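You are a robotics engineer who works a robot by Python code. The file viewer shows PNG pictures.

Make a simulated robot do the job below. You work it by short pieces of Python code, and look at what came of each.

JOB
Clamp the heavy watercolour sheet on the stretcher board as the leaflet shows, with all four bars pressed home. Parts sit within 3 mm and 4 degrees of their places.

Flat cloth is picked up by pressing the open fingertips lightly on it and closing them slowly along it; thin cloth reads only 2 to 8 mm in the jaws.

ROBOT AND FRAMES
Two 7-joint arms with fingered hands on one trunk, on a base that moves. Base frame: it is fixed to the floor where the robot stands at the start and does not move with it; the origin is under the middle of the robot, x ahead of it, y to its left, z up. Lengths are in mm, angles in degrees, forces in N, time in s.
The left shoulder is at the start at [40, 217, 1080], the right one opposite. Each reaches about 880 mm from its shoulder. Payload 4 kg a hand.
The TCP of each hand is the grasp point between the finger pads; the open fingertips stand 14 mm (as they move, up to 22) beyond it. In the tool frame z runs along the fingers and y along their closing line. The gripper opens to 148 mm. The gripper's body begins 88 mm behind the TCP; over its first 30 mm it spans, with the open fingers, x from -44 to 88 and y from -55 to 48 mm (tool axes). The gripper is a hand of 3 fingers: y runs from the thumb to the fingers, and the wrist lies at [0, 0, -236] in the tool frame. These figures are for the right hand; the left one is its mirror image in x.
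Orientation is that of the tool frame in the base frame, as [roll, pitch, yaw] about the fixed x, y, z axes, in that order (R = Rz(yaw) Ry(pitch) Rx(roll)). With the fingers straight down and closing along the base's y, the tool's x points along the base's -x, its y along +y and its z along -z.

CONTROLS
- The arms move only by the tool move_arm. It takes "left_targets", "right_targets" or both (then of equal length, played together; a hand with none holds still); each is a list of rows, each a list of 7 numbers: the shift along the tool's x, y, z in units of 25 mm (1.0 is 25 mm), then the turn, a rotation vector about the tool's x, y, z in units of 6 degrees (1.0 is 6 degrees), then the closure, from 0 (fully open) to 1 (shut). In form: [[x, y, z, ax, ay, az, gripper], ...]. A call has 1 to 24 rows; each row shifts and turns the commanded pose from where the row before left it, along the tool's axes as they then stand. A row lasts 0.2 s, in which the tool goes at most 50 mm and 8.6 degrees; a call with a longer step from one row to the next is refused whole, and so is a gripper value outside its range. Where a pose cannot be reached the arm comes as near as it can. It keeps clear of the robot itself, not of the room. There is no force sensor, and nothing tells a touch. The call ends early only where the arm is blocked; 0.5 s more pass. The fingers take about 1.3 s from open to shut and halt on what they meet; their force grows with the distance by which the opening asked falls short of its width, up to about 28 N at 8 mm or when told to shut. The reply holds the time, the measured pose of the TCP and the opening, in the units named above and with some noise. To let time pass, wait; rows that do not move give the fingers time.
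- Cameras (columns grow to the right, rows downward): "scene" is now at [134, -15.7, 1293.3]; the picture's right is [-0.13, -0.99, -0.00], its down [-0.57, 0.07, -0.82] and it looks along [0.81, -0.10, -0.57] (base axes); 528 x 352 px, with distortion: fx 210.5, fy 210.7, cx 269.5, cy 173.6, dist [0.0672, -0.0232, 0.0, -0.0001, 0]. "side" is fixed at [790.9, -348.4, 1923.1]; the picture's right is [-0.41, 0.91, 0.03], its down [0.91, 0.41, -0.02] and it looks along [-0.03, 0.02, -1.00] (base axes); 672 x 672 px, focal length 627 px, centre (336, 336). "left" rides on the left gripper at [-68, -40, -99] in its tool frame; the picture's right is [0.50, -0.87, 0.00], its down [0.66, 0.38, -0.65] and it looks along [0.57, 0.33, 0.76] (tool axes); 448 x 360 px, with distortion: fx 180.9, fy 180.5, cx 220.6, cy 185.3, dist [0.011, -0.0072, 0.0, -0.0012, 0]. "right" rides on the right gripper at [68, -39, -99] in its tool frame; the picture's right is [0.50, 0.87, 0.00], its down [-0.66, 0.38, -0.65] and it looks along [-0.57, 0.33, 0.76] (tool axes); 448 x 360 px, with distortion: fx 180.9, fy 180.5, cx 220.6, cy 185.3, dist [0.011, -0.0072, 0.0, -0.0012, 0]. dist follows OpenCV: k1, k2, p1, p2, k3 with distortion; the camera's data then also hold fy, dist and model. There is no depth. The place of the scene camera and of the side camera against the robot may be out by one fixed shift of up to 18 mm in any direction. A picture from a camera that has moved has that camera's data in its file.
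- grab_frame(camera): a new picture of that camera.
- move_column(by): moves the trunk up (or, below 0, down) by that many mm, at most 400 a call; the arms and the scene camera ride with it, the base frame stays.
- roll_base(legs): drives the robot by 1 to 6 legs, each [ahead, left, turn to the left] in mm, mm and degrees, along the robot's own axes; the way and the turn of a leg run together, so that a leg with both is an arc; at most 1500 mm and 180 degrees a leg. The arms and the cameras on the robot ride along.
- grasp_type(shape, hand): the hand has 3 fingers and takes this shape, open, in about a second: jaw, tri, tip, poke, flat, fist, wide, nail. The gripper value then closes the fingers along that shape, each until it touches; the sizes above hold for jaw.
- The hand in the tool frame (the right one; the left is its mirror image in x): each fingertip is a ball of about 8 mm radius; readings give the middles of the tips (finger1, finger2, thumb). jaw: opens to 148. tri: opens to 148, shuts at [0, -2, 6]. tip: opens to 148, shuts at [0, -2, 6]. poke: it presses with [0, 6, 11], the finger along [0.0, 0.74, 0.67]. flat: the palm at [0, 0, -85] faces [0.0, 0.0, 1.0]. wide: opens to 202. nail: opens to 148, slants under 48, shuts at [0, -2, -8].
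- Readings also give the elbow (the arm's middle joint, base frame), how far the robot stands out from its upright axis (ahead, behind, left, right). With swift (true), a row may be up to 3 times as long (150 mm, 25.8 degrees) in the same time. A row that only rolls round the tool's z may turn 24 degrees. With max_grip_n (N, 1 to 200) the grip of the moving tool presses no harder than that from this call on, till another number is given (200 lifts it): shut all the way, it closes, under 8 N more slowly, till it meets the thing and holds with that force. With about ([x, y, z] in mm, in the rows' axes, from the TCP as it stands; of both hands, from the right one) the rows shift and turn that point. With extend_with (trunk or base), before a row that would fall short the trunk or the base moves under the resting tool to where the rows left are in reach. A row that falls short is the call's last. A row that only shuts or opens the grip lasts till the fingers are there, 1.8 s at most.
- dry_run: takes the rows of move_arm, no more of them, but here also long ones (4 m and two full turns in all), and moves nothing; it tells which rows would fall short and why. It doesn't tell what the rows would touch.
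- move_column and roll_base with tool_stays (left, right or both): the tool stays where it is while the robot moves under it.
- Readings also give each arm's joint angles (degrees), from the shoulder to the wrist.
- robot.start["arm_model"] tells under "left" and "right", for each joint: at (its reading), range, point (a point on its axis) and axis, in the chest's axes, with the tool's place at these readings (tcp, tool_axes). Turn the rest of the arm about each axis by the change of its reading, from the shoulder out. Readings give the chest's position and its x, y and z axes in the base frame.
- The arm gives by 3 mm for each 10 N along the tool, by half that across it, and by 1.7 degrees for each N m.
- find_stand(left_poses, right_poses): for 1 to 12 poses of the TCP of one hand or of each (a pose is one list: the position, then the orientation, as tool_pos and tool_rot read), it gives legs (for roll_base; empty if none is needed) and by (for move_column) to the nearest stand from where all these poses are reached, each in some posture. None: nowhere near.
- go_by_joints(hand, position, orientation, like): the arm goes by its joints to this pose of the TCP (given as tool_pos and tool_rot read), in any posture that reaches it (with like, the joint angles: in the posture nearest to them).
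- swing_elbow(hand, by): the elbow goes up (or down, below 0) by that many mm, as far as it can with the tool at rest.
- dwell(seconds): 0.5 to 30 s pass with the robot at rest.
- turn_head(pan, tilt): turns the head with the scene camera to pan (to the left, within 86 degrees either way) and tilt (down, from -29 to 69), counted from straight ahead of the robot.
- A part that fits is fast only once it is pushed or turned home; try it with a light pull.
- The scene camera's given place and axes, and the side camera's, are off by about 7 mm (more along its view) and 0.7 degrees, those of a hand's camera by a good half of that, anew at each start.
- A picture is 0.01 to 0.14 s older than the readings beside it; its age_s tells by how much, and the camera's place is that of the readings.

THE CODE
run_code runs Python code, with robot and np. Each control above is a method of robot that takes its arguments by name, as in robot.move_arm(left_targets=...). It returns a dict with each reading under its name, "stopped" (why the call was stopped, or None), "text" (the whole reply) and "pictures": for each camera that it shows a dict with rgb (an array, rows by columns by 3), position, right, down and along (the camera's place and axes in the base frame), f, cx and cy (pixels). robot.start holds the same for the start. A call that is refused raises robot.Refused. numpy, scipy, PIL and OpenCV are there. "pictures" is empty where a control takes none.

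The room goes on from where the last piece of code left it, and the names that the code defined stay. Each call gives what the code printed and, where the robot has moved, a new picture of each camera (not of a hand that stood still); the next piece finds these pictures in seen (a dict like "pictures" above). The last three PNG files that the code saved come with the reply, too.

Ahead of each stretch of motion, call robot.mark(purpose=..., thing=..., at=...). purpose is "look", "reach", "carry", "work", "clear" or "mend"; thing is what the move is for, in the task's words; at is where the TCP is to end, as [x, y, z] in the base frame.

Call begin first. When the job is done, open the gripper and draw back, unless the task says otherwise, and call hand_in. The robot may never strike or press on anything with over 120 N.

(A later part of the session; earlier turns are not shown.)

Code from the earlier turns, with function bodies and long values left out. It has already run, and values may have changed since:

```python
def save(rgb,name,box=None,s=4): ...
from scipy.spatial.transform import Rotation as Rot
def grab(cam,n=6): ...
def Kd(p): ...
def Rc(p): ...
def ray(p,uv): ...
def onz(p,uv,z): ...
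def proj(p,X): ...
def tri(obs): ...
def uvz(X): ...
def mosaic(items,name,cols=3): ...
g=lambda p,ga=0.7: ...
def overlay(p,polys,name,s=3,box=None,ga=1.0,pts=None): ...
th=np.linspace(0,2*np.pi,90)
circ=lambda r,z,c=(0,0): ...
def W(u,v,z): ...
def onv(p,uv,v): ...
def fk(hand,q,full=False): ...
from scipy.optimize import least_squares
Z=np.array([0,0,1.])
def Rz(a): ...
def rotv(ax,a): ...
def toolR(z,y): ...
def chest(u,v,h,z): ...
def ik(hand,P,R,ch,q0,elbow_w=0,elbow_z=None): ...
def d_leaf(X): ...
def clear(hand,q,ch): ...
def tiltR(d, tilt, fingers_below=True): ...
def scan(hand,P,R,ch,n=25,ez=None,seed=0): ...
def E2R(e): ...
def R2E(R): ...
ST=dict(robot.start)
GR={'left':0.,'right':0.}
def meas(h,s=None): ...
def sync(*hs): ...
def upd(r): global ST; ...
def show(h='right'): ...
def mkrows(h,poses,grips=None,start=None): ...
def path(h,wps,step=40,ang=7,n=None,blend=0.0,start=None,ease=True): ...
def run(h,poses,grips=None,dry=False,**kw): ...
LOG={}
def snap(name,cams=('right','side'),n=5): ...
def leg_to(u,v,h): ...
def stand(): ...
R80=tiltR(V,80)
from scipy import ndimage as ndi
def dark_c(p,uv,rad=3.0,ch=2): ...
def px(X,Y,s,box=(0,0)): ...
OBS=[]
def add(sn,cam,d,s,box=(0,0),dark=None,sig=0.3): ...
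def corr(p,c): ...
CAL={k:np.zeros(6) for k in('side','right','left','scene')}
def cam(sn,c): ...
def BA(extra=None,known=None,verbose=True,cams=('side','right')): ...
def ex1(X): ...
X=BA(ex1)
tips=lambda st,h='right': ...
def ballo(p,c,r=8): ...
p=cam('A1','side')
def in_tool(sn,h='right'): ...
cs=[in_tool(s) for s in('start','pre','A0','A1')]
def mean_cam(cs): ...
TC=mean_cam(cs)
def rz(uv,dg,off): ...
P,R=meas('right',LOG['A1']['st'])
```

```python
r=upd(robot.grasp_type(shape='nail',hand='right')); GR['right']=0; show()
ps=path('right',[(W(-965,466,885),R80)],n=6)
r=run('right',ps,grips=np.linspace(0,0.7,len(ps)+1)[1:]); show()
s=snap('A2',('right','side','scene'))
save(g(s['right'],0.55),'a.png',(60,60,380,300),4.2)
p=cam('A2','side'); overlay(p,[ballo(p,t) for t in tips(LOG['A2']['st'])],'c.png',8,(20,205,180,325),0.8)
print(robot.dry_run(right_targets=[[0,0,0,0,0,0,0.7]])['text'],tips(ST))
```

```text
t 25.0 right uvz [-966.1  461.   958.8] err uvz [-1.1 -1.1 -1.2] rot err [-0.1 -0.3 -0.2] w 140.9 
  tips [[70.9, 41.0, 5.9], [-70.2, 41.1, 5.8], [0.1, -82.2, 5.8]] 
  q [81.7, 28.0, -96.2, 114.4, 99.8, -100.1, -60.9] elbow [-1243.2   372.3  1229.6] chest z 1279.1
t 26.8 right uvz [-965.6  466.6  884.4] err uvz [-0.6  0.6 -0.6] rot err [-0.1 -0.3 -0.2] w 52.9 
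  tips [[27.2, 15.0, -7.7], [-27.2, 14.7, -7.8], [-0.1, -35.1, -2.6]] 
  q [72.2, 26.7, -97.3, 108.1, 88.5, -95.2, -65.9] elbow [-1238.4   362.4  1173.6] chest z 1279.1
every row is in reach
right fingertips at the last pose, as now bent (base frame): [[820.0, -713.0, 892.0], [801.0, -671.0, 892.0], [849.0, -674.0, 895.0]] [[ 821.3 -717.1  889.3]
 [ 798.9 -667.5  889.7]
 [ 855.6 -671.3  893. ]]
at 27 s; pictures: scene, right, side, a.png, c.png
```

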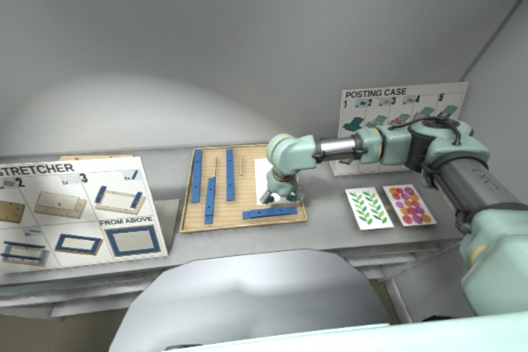

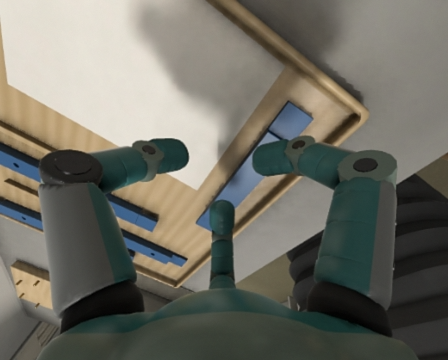

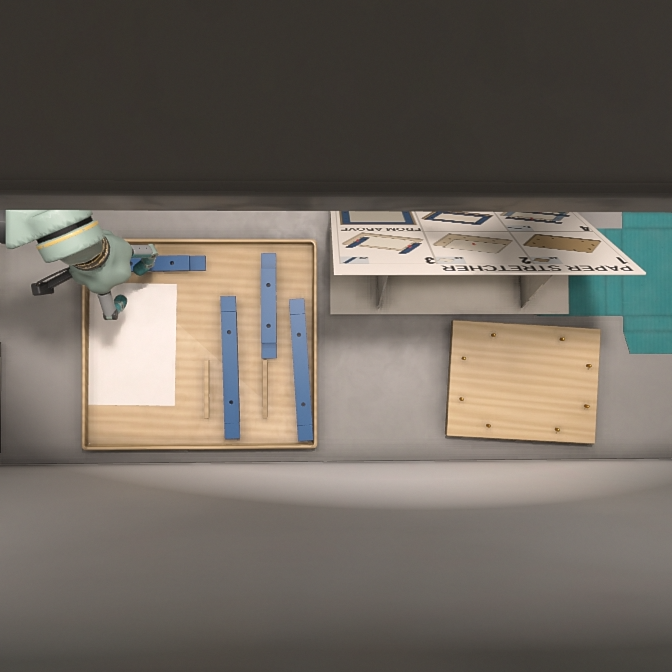

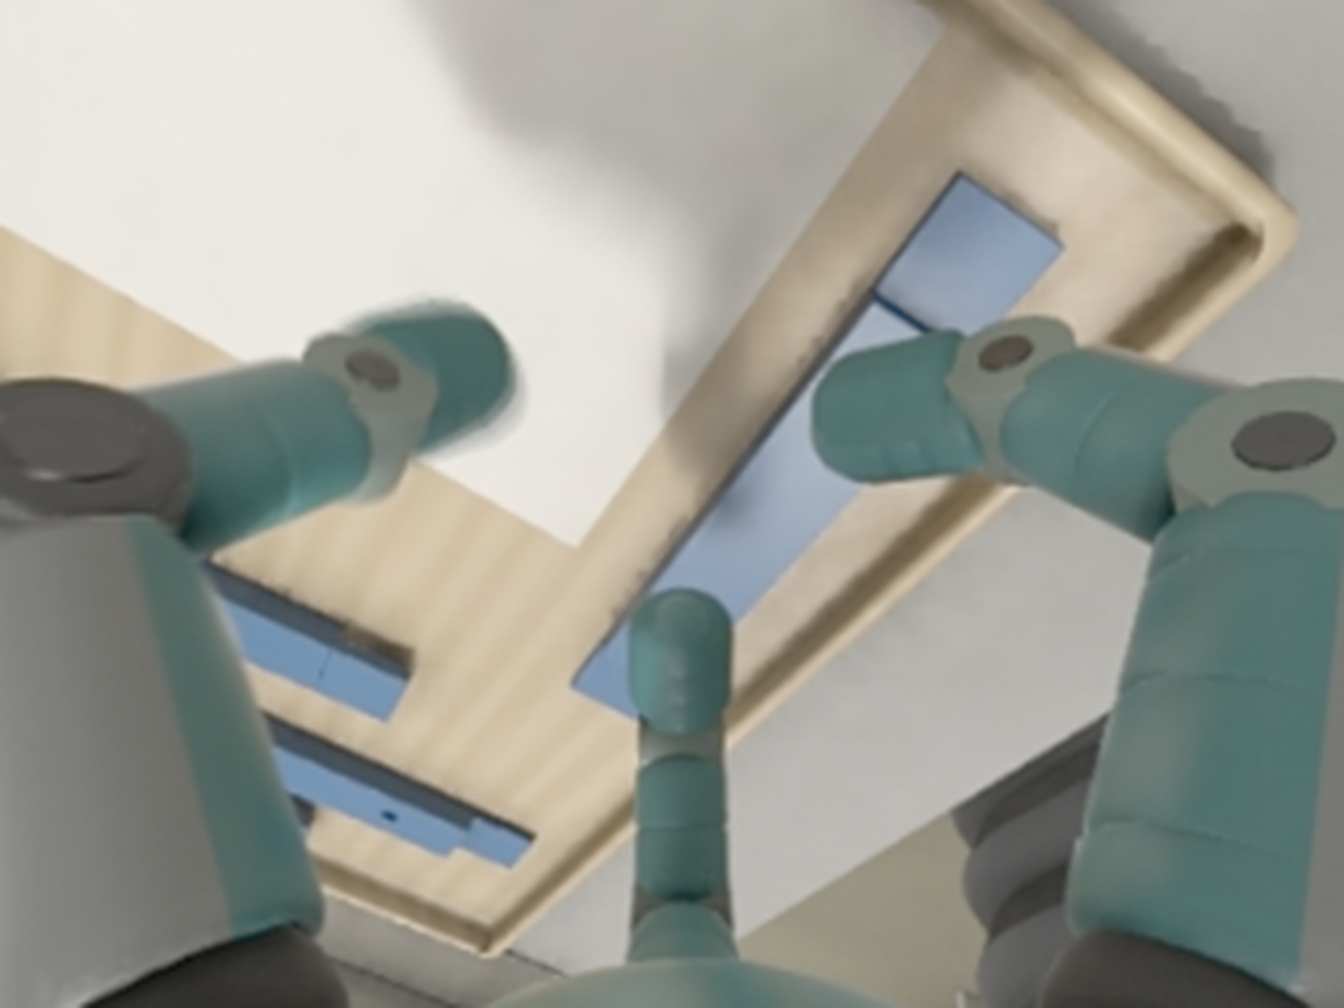

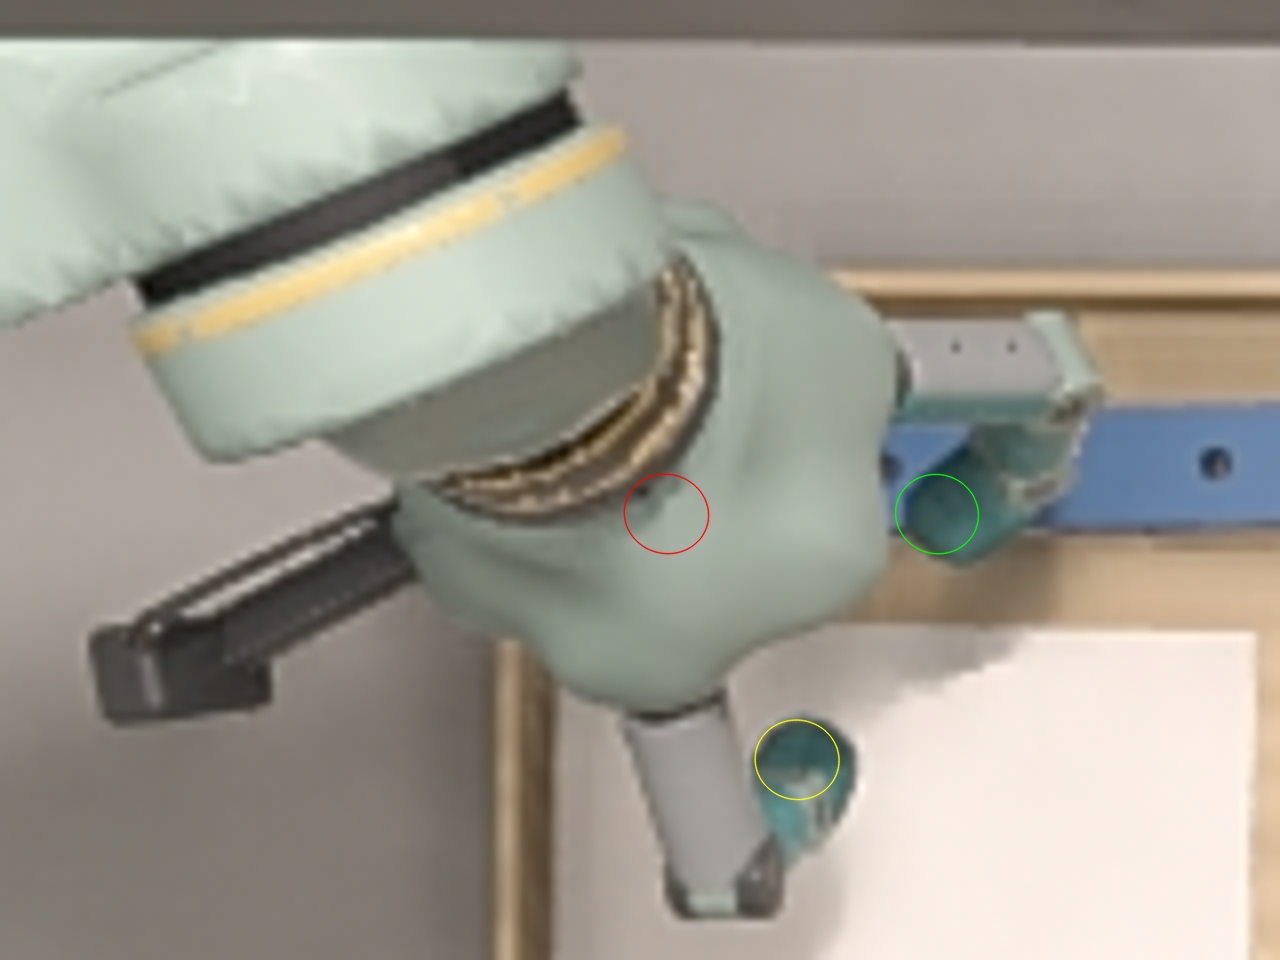

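```python
def tips_now(h='right'):
    r=robot.dry_run(**{h+'_targets':[[0,0,0,0,0,0,GR[h]]]})
    return np.array([v for k,v in r.items() if 'fingertips' in k and k.startswith(h)][0],float)
s=snap('A2',('right','side'))
P,R=meas('right'); T=tips_now(); print((T-P)@R, uvz(T))
p=cam('A2','right')
overlay(p,[ballo(p,t) for t in T]+[[X['shNR'],X['shNL'],X['shFL']]],'a.png',4,(0,20,380,300),0.6,pts=[X[k] for k in('s1a','s1b','s2a','s2b','l1a','l1b')])
save(g(s['right'],0.6),'b.png',(130,120,310,240),7)
```

```text
[[ 22.9  14.1 -10.3]
 [-23.2  13.8 -10. ]
 [ -0.4 -28.4  -5.8]] [[-988.6  451.   892. ]
 [-942.5  451.1  892. ]
 [-965.1  493.6  895. ]]
at 27 s; pictures: scene, side, a.png, b.png
```

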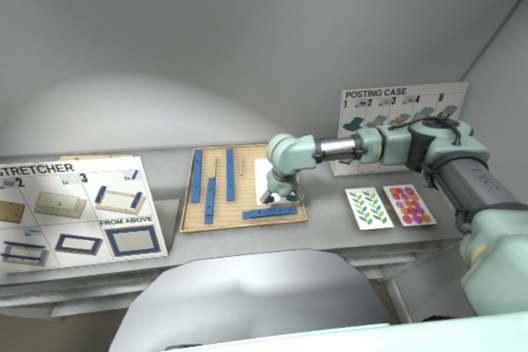

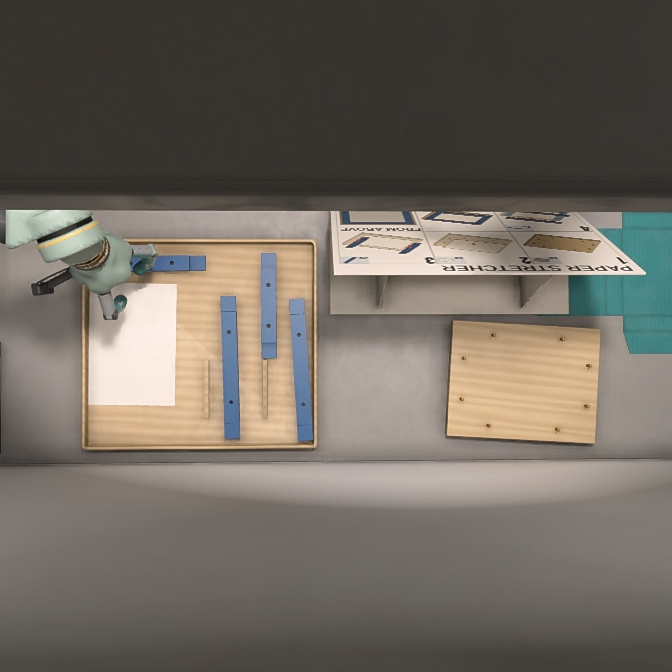

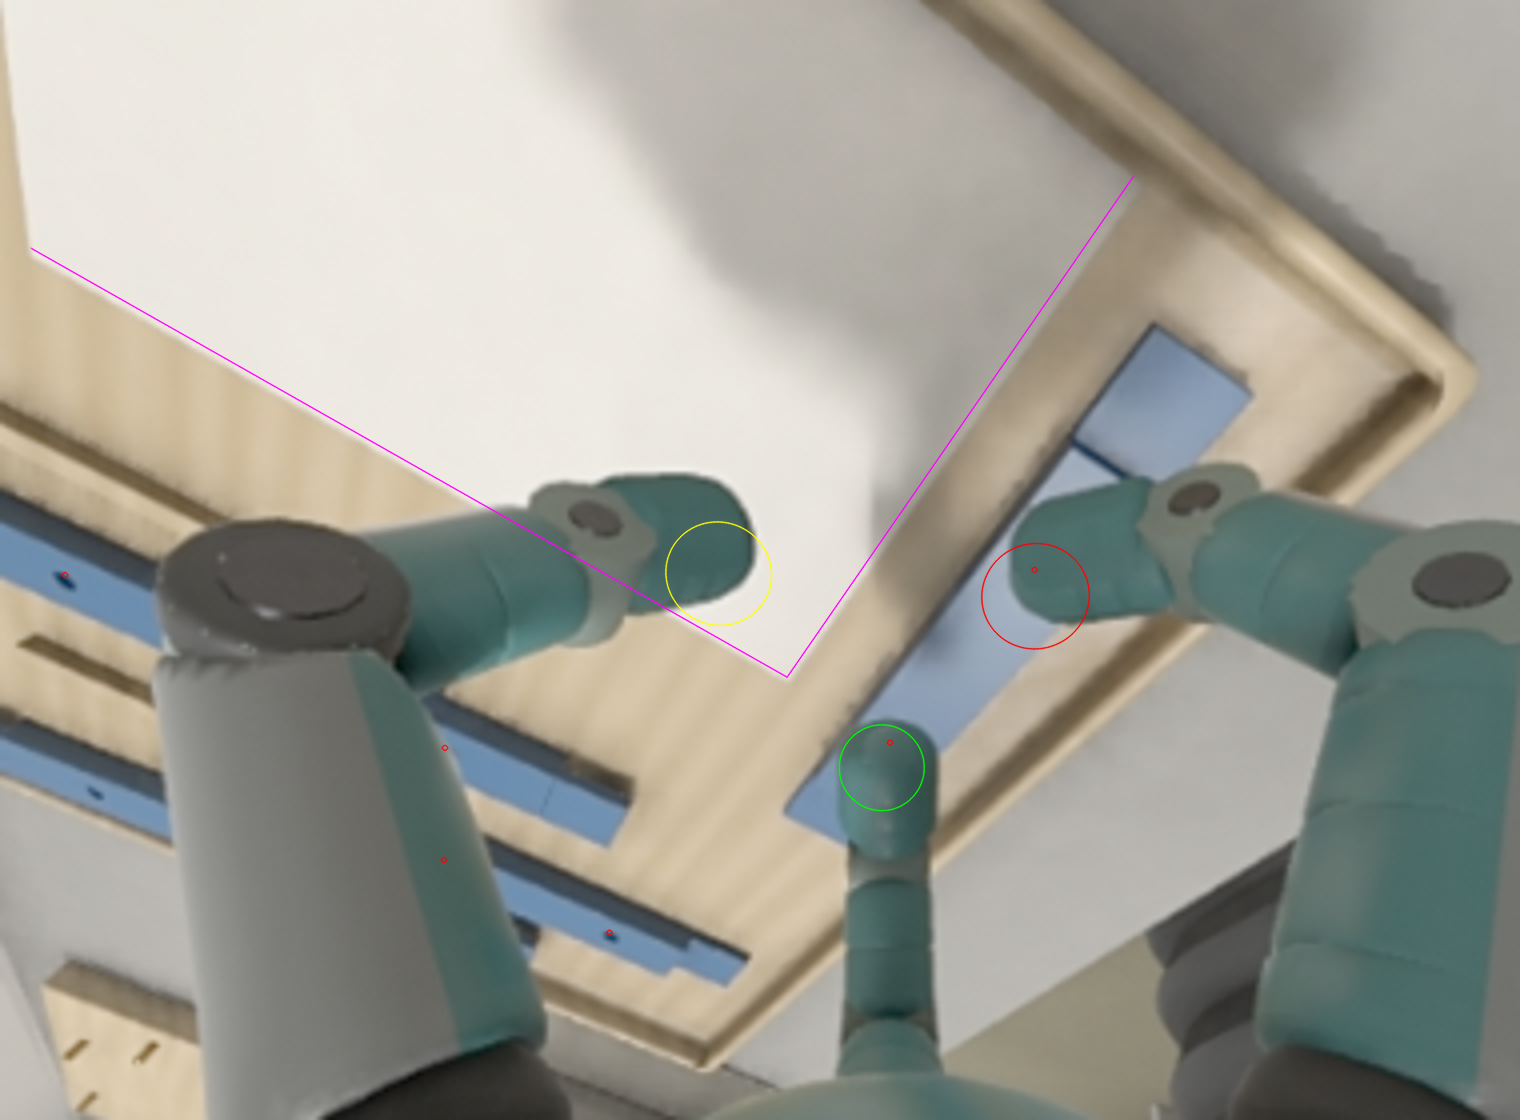

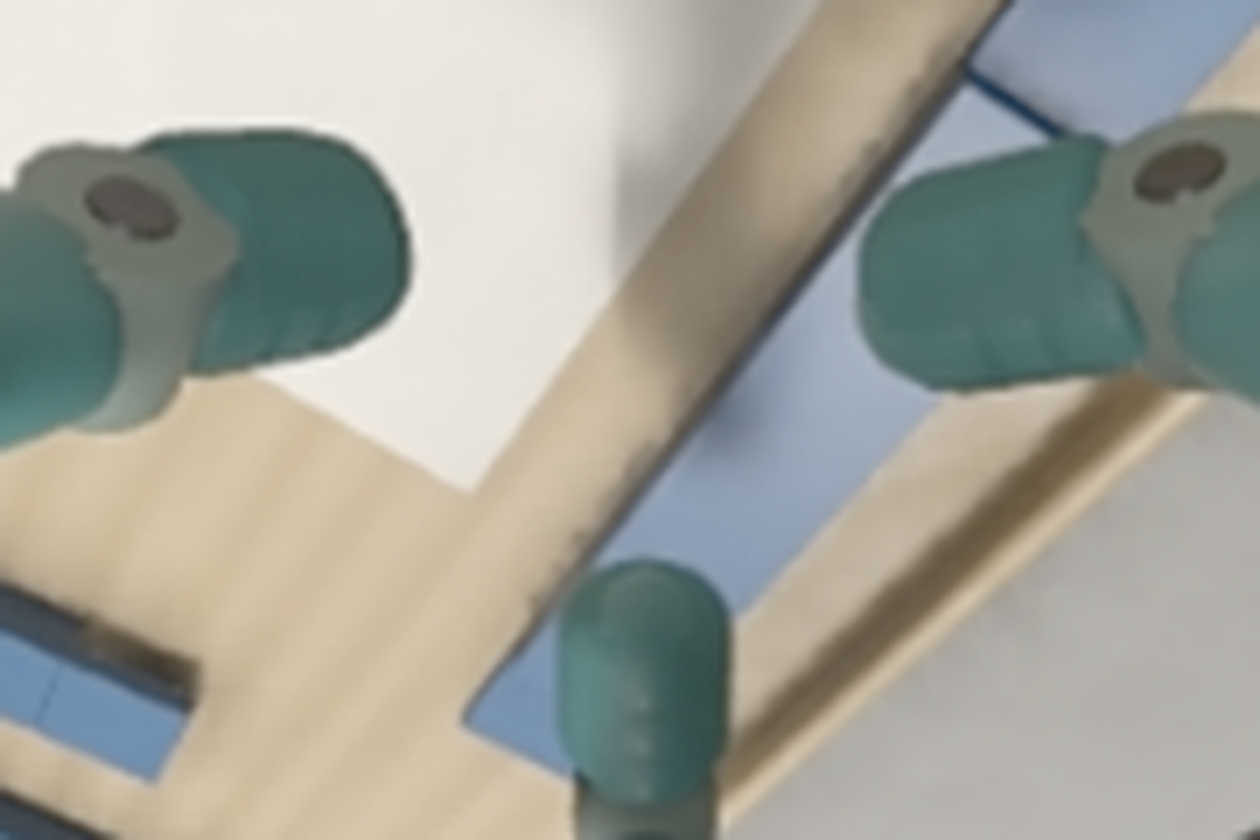

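```python
_ov=overlay
def overlay(p,polys,name,s=3,box=None,ga=1.0,pts=None):
    q=dict(p); q['cx']=p['cx']+.5; q['cy']=p['cy']+.5; return _ov(q,polys,name,s,box,ga,pts)
add('A2','right',dict(s2a=(611,936),l1b=(65,581),l2b=(96,793)),4,(0,20),3,0.25)
add('A2','right',dict(shFL=(30,256)),4,(0,20),None,0.5)
add('A2','right',dict(shNL=(470,496)),7,(130,120),None,0.3)
X=BA(ex1)
rim=uvz(onz(cam('start','side'),[px(110,830,8,(76,340)),px(600,828,8,(76,340)),px(1100,828,8,(76,340))],820)); print('far rim foot',rim)
print('bar far edge',uvz(onz(cam('start','side'),[px(400,310,8,(76,232)),px(800,305,8,(76,232))],X['s1a'][2])))
```

```text
cost 10.398929152628138 54
side [-1.95, 1.45, 11.58, -0.32, -0.03, 0.18] +- [5.81, 6.08, 4.14, 0.32, 0.31, 0.23]
right [-0.27, 0.7, 0.06, -0.16, 0.07, -0.0] +- [1.28, 1.69, 2.32, 0.1, 0.14, 0.19]
l1a [-799.   550.1  833.2] +- [1.  0.9 2.7]
l1b [-795.3  669.8  833.2] +- [1.2 1.2 2.6]
l2a [-679.4  554.7  833.1] +- [1.  0.8 2.7]
l2b [-672.   674.2  833.2] +- [1.3 1.2 2.7]
s1a [-966.1  432.6  833.2] +- [1.2 0.9 2.7]
s1b [-896.2  431.4  833.2] +- [1.  0.8 2.6]
s2a [-731.8  469.2  833.1] +- [0.9 0.6 2.6]
s2b [-731.4  539.3  833.1] +- [1.  0.8 2.7]
shFL [-893.6  676.4  822.2] +- [1.3 1.4 2.6]
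shNL [-889.7  466.   822.2] +- [1.  0.9 2.6]
shNR [-1037.7   464.7   822.2] +- [1.5 1.3 2.6]
[('A1', 'right', 's1a', [0.48, 0.38])]
far rim foot [[-1038.6   740.8   820. ]
 [ -934.3   741.1   820. ]
 [ -827.3   741.9   820. ]]
bar far edge [[-973.8  444.8  833.2]
 [-889.1  443.7  833.2]]
at 27 s; pictures: none, as the robot has not moved
```

```python
robot.mark(purpose='reach',thing='near edge of the watercolour sheet',at=W(-964,475.5,823).tolist())
r=run('right',path('right',[(W(-964,475.5,829),R80)],step=20)); show()
T0=np.array(ST['right_fingertips'])
for z in (826.5,824.5,822.5,820.5,818.5):
    r=run('right',[(W(-964,475.5,z),R80)])
    d=np.array(ST['right_fingertips'])-T0; P,R=meas('right')
    print(z,uvz(P),d.tolist(),np.degrees(Rot.from_matrix(R80.T@R).as_rotvec()))
    if np.abs(d[:2]).max()>0.45 or P[2]-z>0.6: break
show()
s=snap('A3',('right','side'))
save(g(s['right'],0.55),'b.png',(120,90,320,250),6)
```

```text
t 28.4 right uvz [-964.2  475.   832. ] err uvz [-0.1 -0.5  3. ] rot err [-0.3 -0.9 -0.2] w 43.3 
  tips [[25.7, 15.1, -8.3], [-24.9, 14.3, -8.7], [0.0, -30.2, -8.1]] 
  q [66.1, 25.2, -97.0, 100.1, 81.6, -89.3, -72.8] elbow [-1229.5   354.4  1137.8] chest z 1280.0
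826.5 [-964.8  475.8  830.9] [[0.1999999999999993, -1.5, -0.29999999999999893], [-0.8000000000000007, -1.5, 0.0], [0.0, 0.0, 0.0]] [-0.4 -1.   0.1]
t 29.2 right uvz [-964.8  475.8  830.9] err uvz [-0.8  0.3  4.4] rot err [-0.4 -1.   0.1] w 42.9 
  tips [[25.9, 13.6, -8.6], [-25.7, 12.8, -8.7], [0.0, -30.2, -8.1]] 
  q [65.9, 25.3, -96.8, 99.5, 81.5, -88.8, -73.3] elbow [-1228.4   354.   1137.7] chest z 1279.3
at 29 s; pictures: scene, right, side, b.png
```

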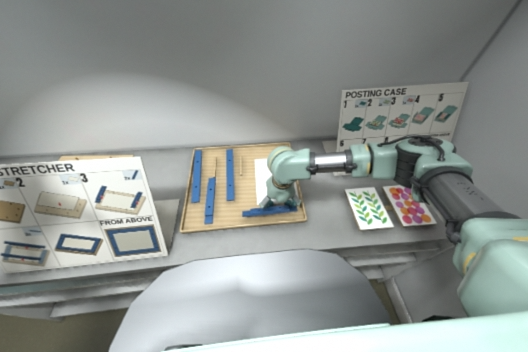

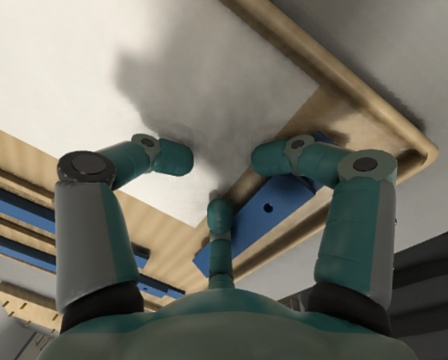

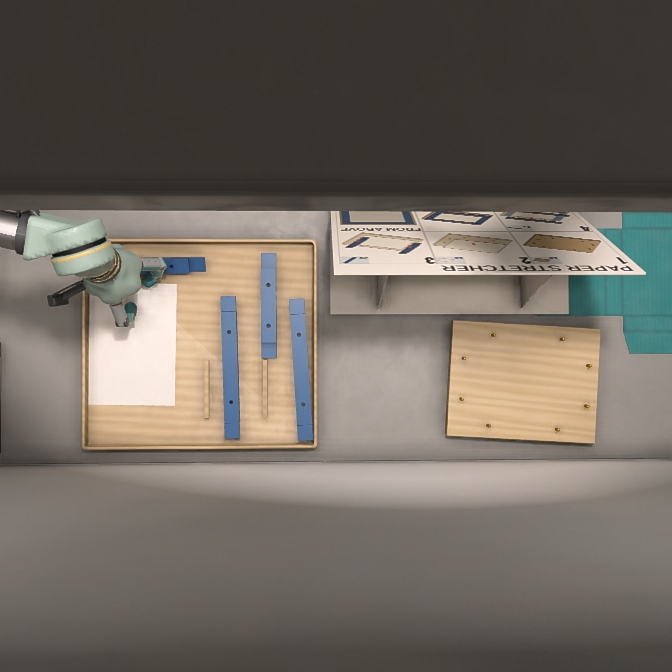

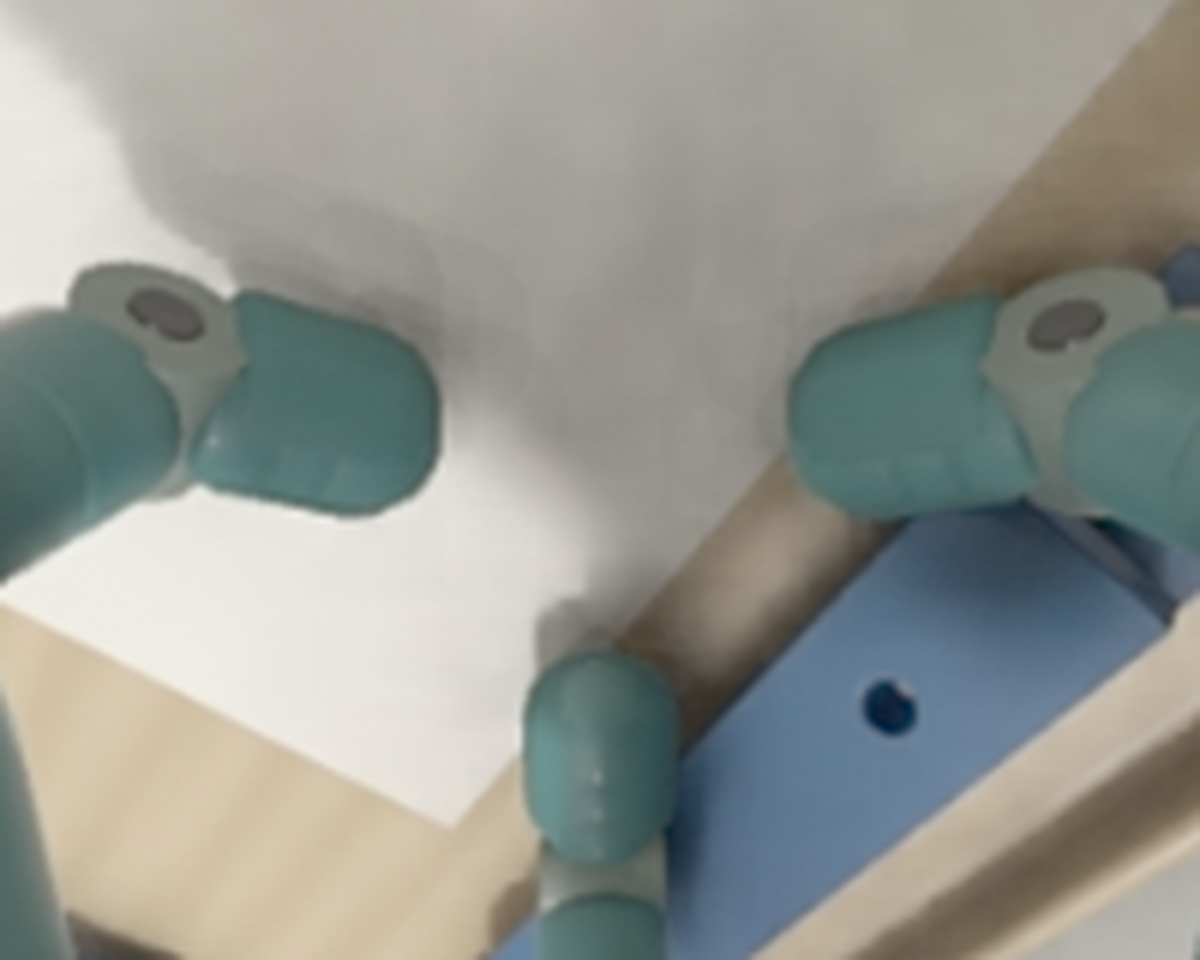

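```python
def bar_poly(a,b,L,zt=None):
    c=(a+b)/2; e=(b-a)/np.linalg.norm(b-a); n=np.cross(Z,e)
    return np.array([c+e*sx*L/2+n*sy*13 for sx,sy in[(1,1),(1,-1),(-1,-1),(-1,1),(1,1)]])
p=cam('A3','right'); T=tips(ST); print(uvz(T))
overlay(p,[ballo(p,t) for t in T]+[[X['shNR'],X['shNL'],X['shFL']],bar_poly(X['s1a'],X['s1b'],131),bar_poly(X['s1a'],X['s1b'],183)-6*Z],'a.png',4,(60,50,448,310),0.55,pts=[X[k] for k in('s1a','s1b')])
mosaic([(LOG['A2']['side']['rgb'],(130,235,220,300),9),(LOG['A3']['side']['rgb'],(130,235,220,300),9)],'b.png',2)
```

```text
[[-990.9  461.   836.7]
 [-939.3  461.7  837.8]
 [-965.1  504.2  843.9]]
at 29 s; pictures: a.png, b.png
```

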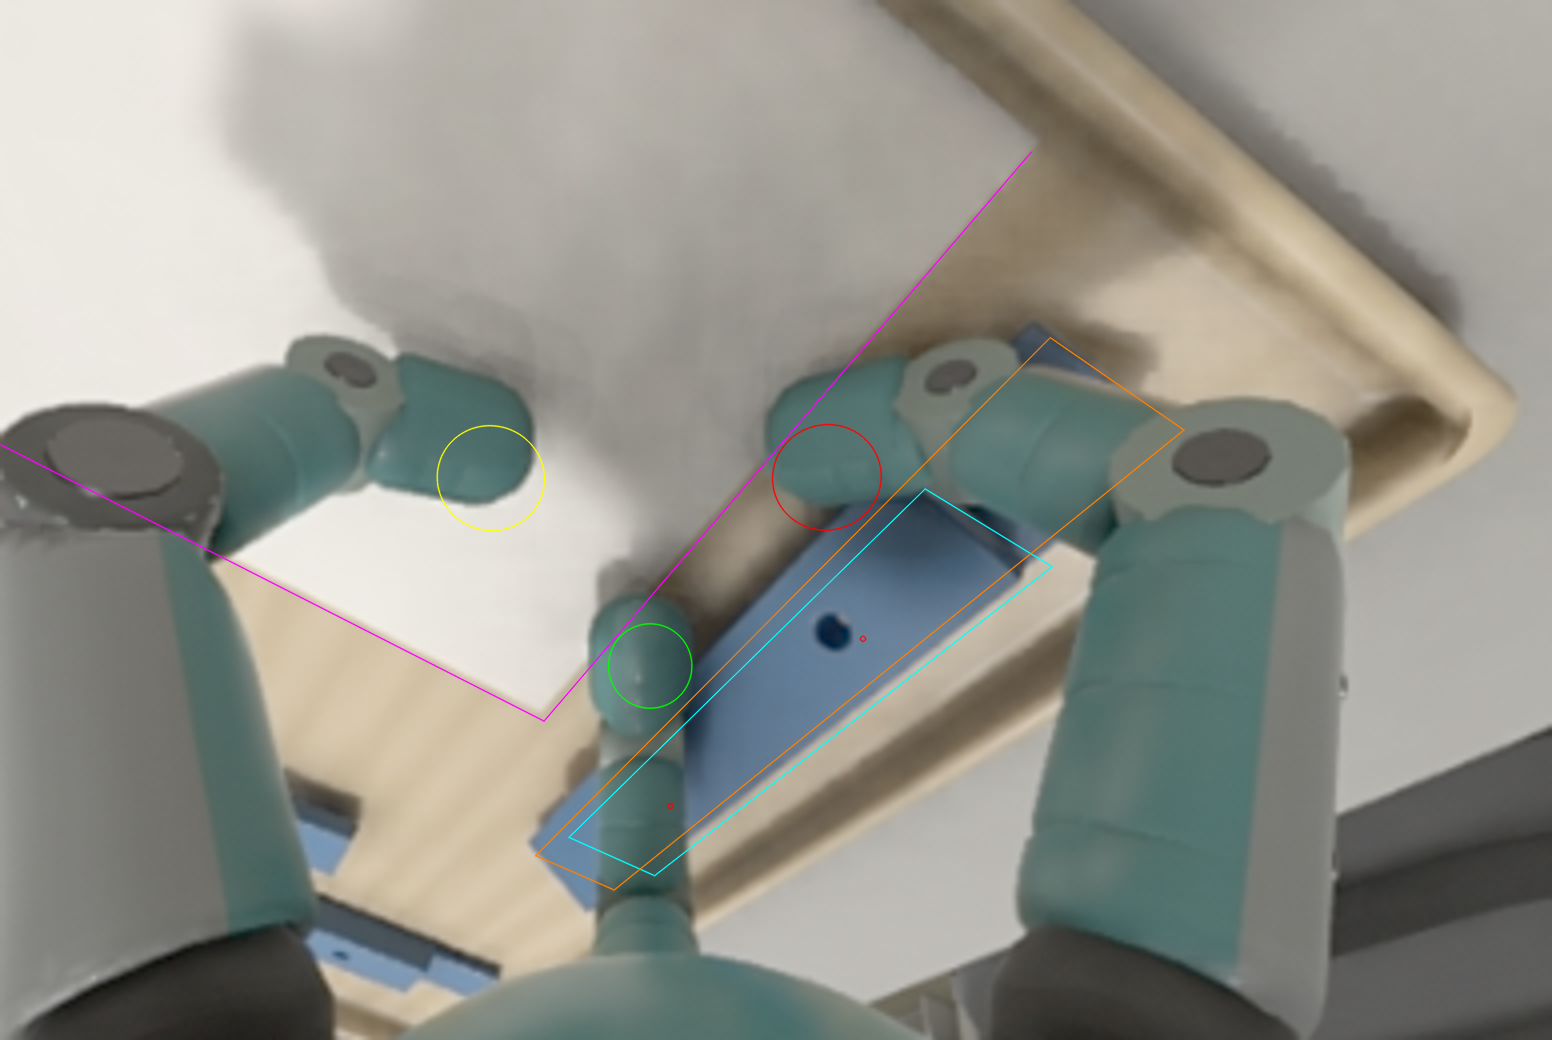

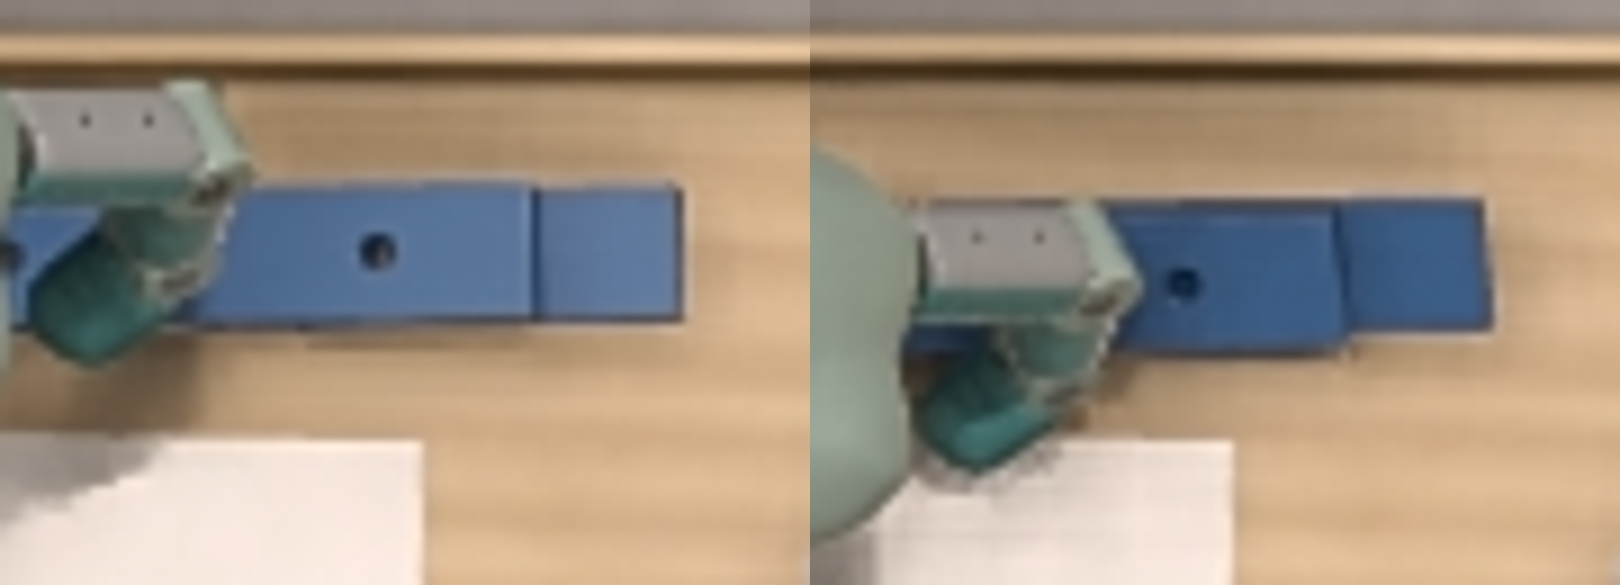

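```python
robot.mark(purpose='mend',thing='short bar, rolled by the fingers',at=W(-964,473,842).tolist())
r=run('right',[(W(-964,475,831),R80),(W(-964,473.5,835),R80),(W(-964,473,839),R80),(W(-964,475,843),R80)]); show()
robot.mark(purpose='reach',thing='heavy watercolour sheet',at=W(-964,497,824).tolist())
r=run('right',[(W(-964,485,843),R80),(W(-964,494,839),R80),(W(-964,497,833),R80),(W(-964,497,829),R80)]); show()
T0=np.array(ST['right_fingertips'])
s=snap('A4',('right','side'))
p=cam('A4','right'); T=tips(ST); print(uvz(T))
overlay(p,[ballo(p,t) for t in T]+[[X['shNR'],X['shNL'],X['shFL']],bar_poly(X['s1a'],X['s1b'],131),bar_poly(X['s1a'],X['s1b'],183)-6*Z],'a.png',4,(60,50,448,310),0.55,pts=[X[k] for k in('s1a','s1b')])
```

```text
t 30.7 right uvz [-965.6  474.6  842.4] err uvz [-1.6 -0.4 -0.6] rot err [-0.1 -0.1 -0.1] w 42.8 
  tips [[25.2, 14.7, -8.5], [-25.5, 15.0, -6.6], [0.0, -30.2, -8.1]] 
  q [67.4, 25.3, -97.4, 101.6, 82.9, -91.0, -70.9] elbow [-1227.    357.4  1147.5] chest z 1279.3
t 32.0 right uvz [-964.1  496.8  828.5] err uvz [-0.  -0.2 -0.5] rot err [-0.1 -0.1 -0.1] w 42.8 
  tips [[25.2, 14.7, -8.5], [-25.5, 15.0, -6.6], [0.0, -30.2, -8.1]] 
  q [66.3, 23.7, -96.4, 95.1, 82.2, -88.2, -76.5] elbow [-1218.    354.9  1139. ] chest z 1279.3
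[[-989.3  480.9  834.3]
 [-938.6  480.8  832.5]
 [-964.   525.2  841.7]]
at 32 s; pictures: scene, right, side, a.png
```

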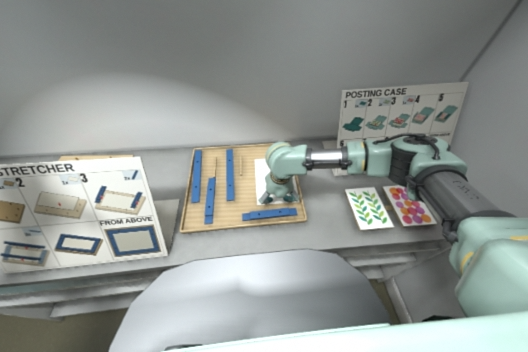

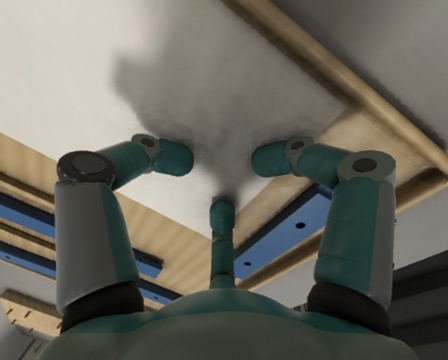

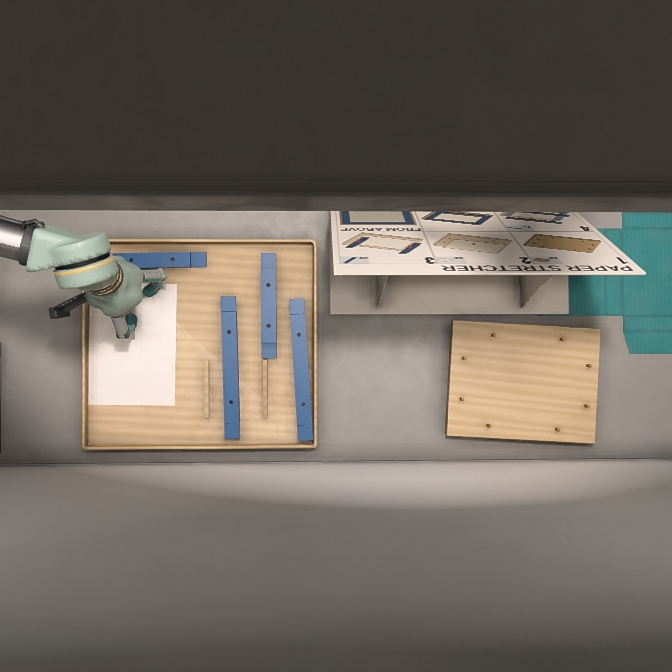

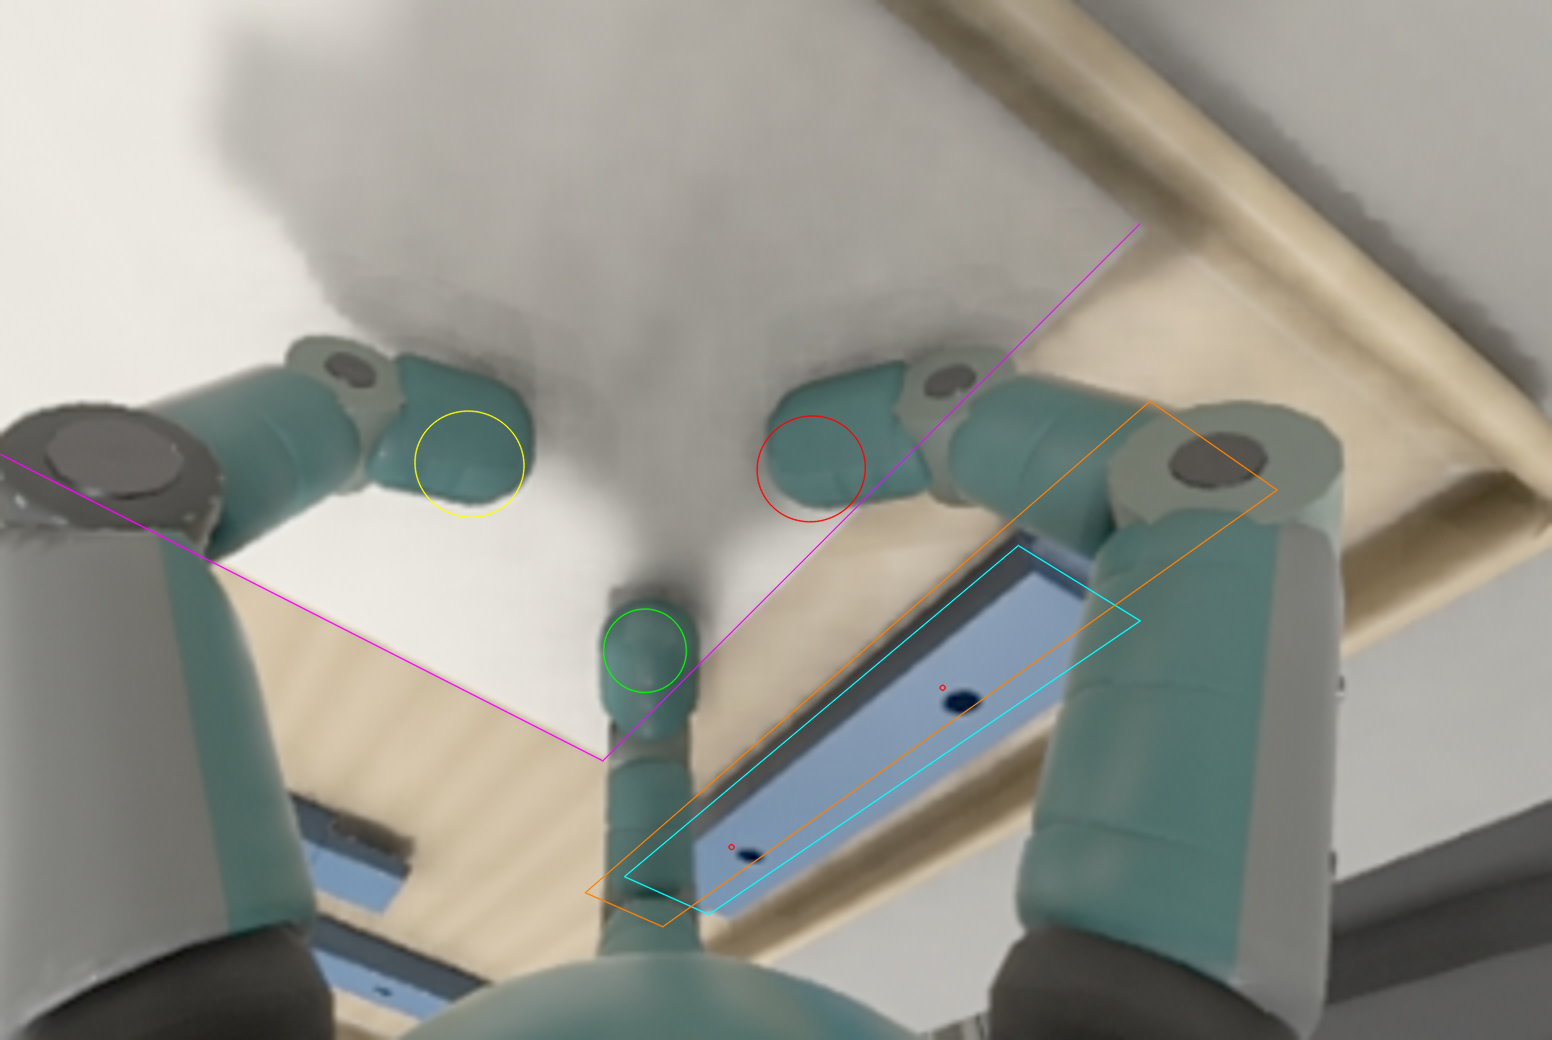

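```python
for z in (827,825,823,821.5,820,818.5):
    r=run('right',[(W(-964,497,z),R80)])
    P,R=meas('right')
    print(z,uvz(P),ST['right_fingertips'],np.degrees(Rot.from_matrix(R80.T@R).as_rotvec()),uvz(tips(ST))[:,2])
    if P[2]-z>0.5: break
s=snap('A5',('right','side'))
p=cam('A5','right'); T=tips(ST); print(uvz(T))
overlay(p,[ballo(p,t) for t in T]+[[X['shNR'],X['shNL'],X['shFL']]],'a.png',6,(110,90,340,250),0.5)
```

```text
827 [-964.   496.5  828. ] [[25.8, 15.9, -10.0], [-25.8, 14.4, -8.8], [0.0, -30.2, -8.1]] [-0.1 -0.1 -0.1] [835.1 834.2 841.2]
[[-989.9  479.2  835.1]
 [-938.3  480.7  834.2]
 [-964.   524.9  841.2]]
at 33 s; pictures: scene, side, a.png
```

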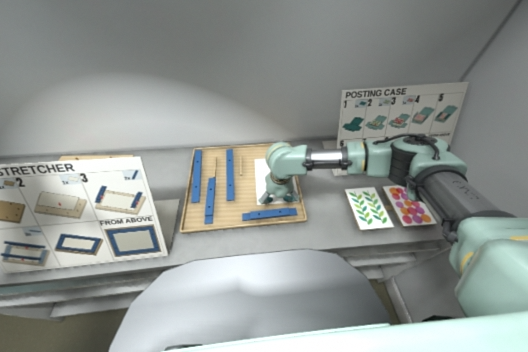

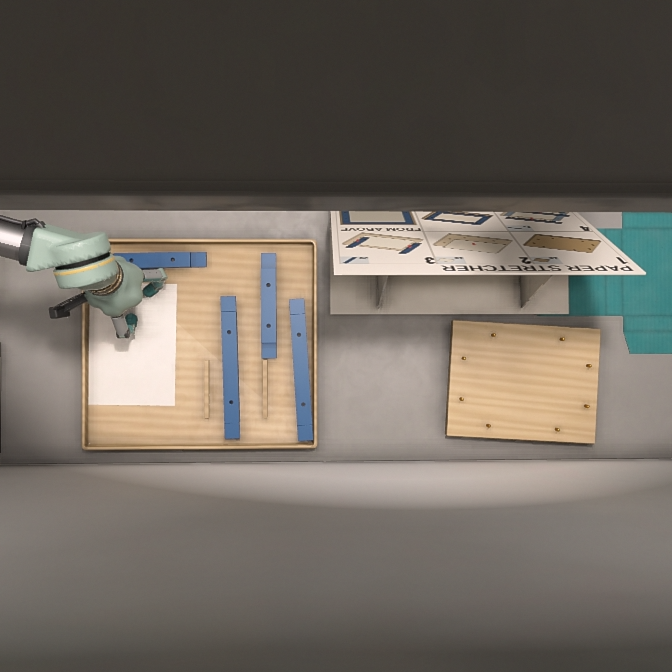

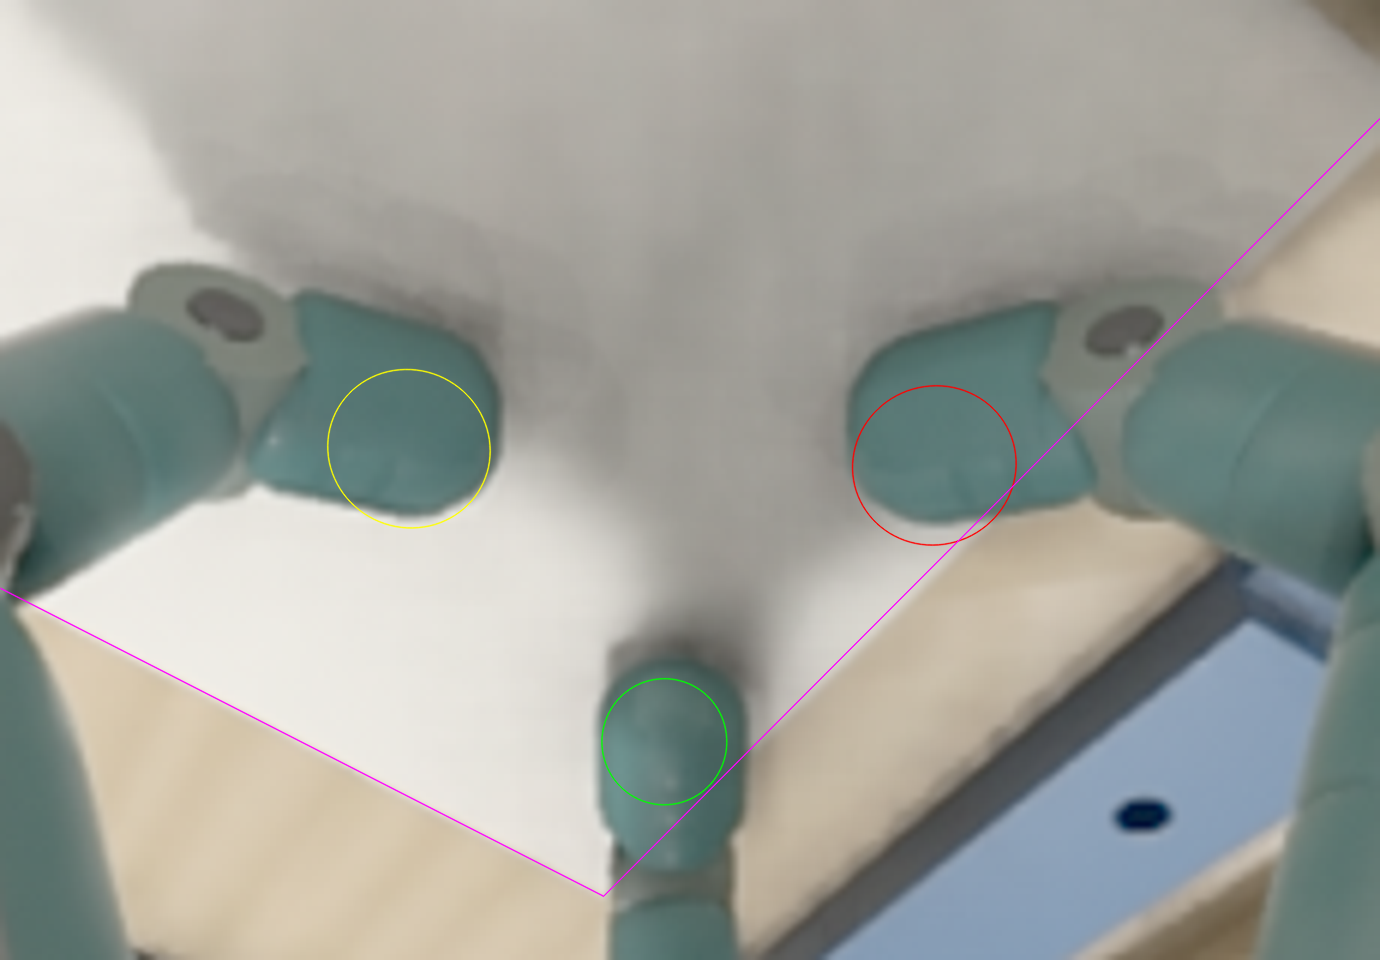

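```python
robot.mark(purpose='work',thing='heavy watercolour sheet, slid to the far rim',at=W(-961,542,826).tolist())
r=run('right',[(W(-964,497.5,826),R80)]+path('right',[(W(-961,542,826),R80)],step=10,start=(W(-964,497.5,826),R80))); show()
s=snap('A6',('right','side'))
p=cam('A6','right'); T=tips(ST); print(uvz(T))
overlay(p,[ballo(p,t) for t in T]+[np.array([X['shNR'],X['shNL'],X['shFL']])+W(3,45,0)],'a.png',6,(110,90,340,250),0.5)
p=cam('A6','side')
overlay(p,[np.array([X['shNR'],X['shNL'],X['shFL']])+W(3,45,0)],'b.png',5,(60,230,260,460))
```

```text
t 34.7 right uvz [-959.5  541.   828.2] err uvz [ 1.5 -1.1  2.2] rot err [-0.2 -0.1 -0.1] w 42.8 
  tips [[25.7, 15.2, -8.8], [-26.5, 14.8, -8.1], [0.0, -30.2, -8.1]] 
  q [67.0, 20.2, -94.1, 83.5, 84.7, -85.4, -86.2] elbow [-1196.6   365.   1138.1] chest z 1279.3
[[-985.3  524.5  834.2]
 [-933.1  524.9  833.7]
 [-959.5  569.3  841.3]]
at 35 s; pictures: scene, right, side, a.png, b.png
```

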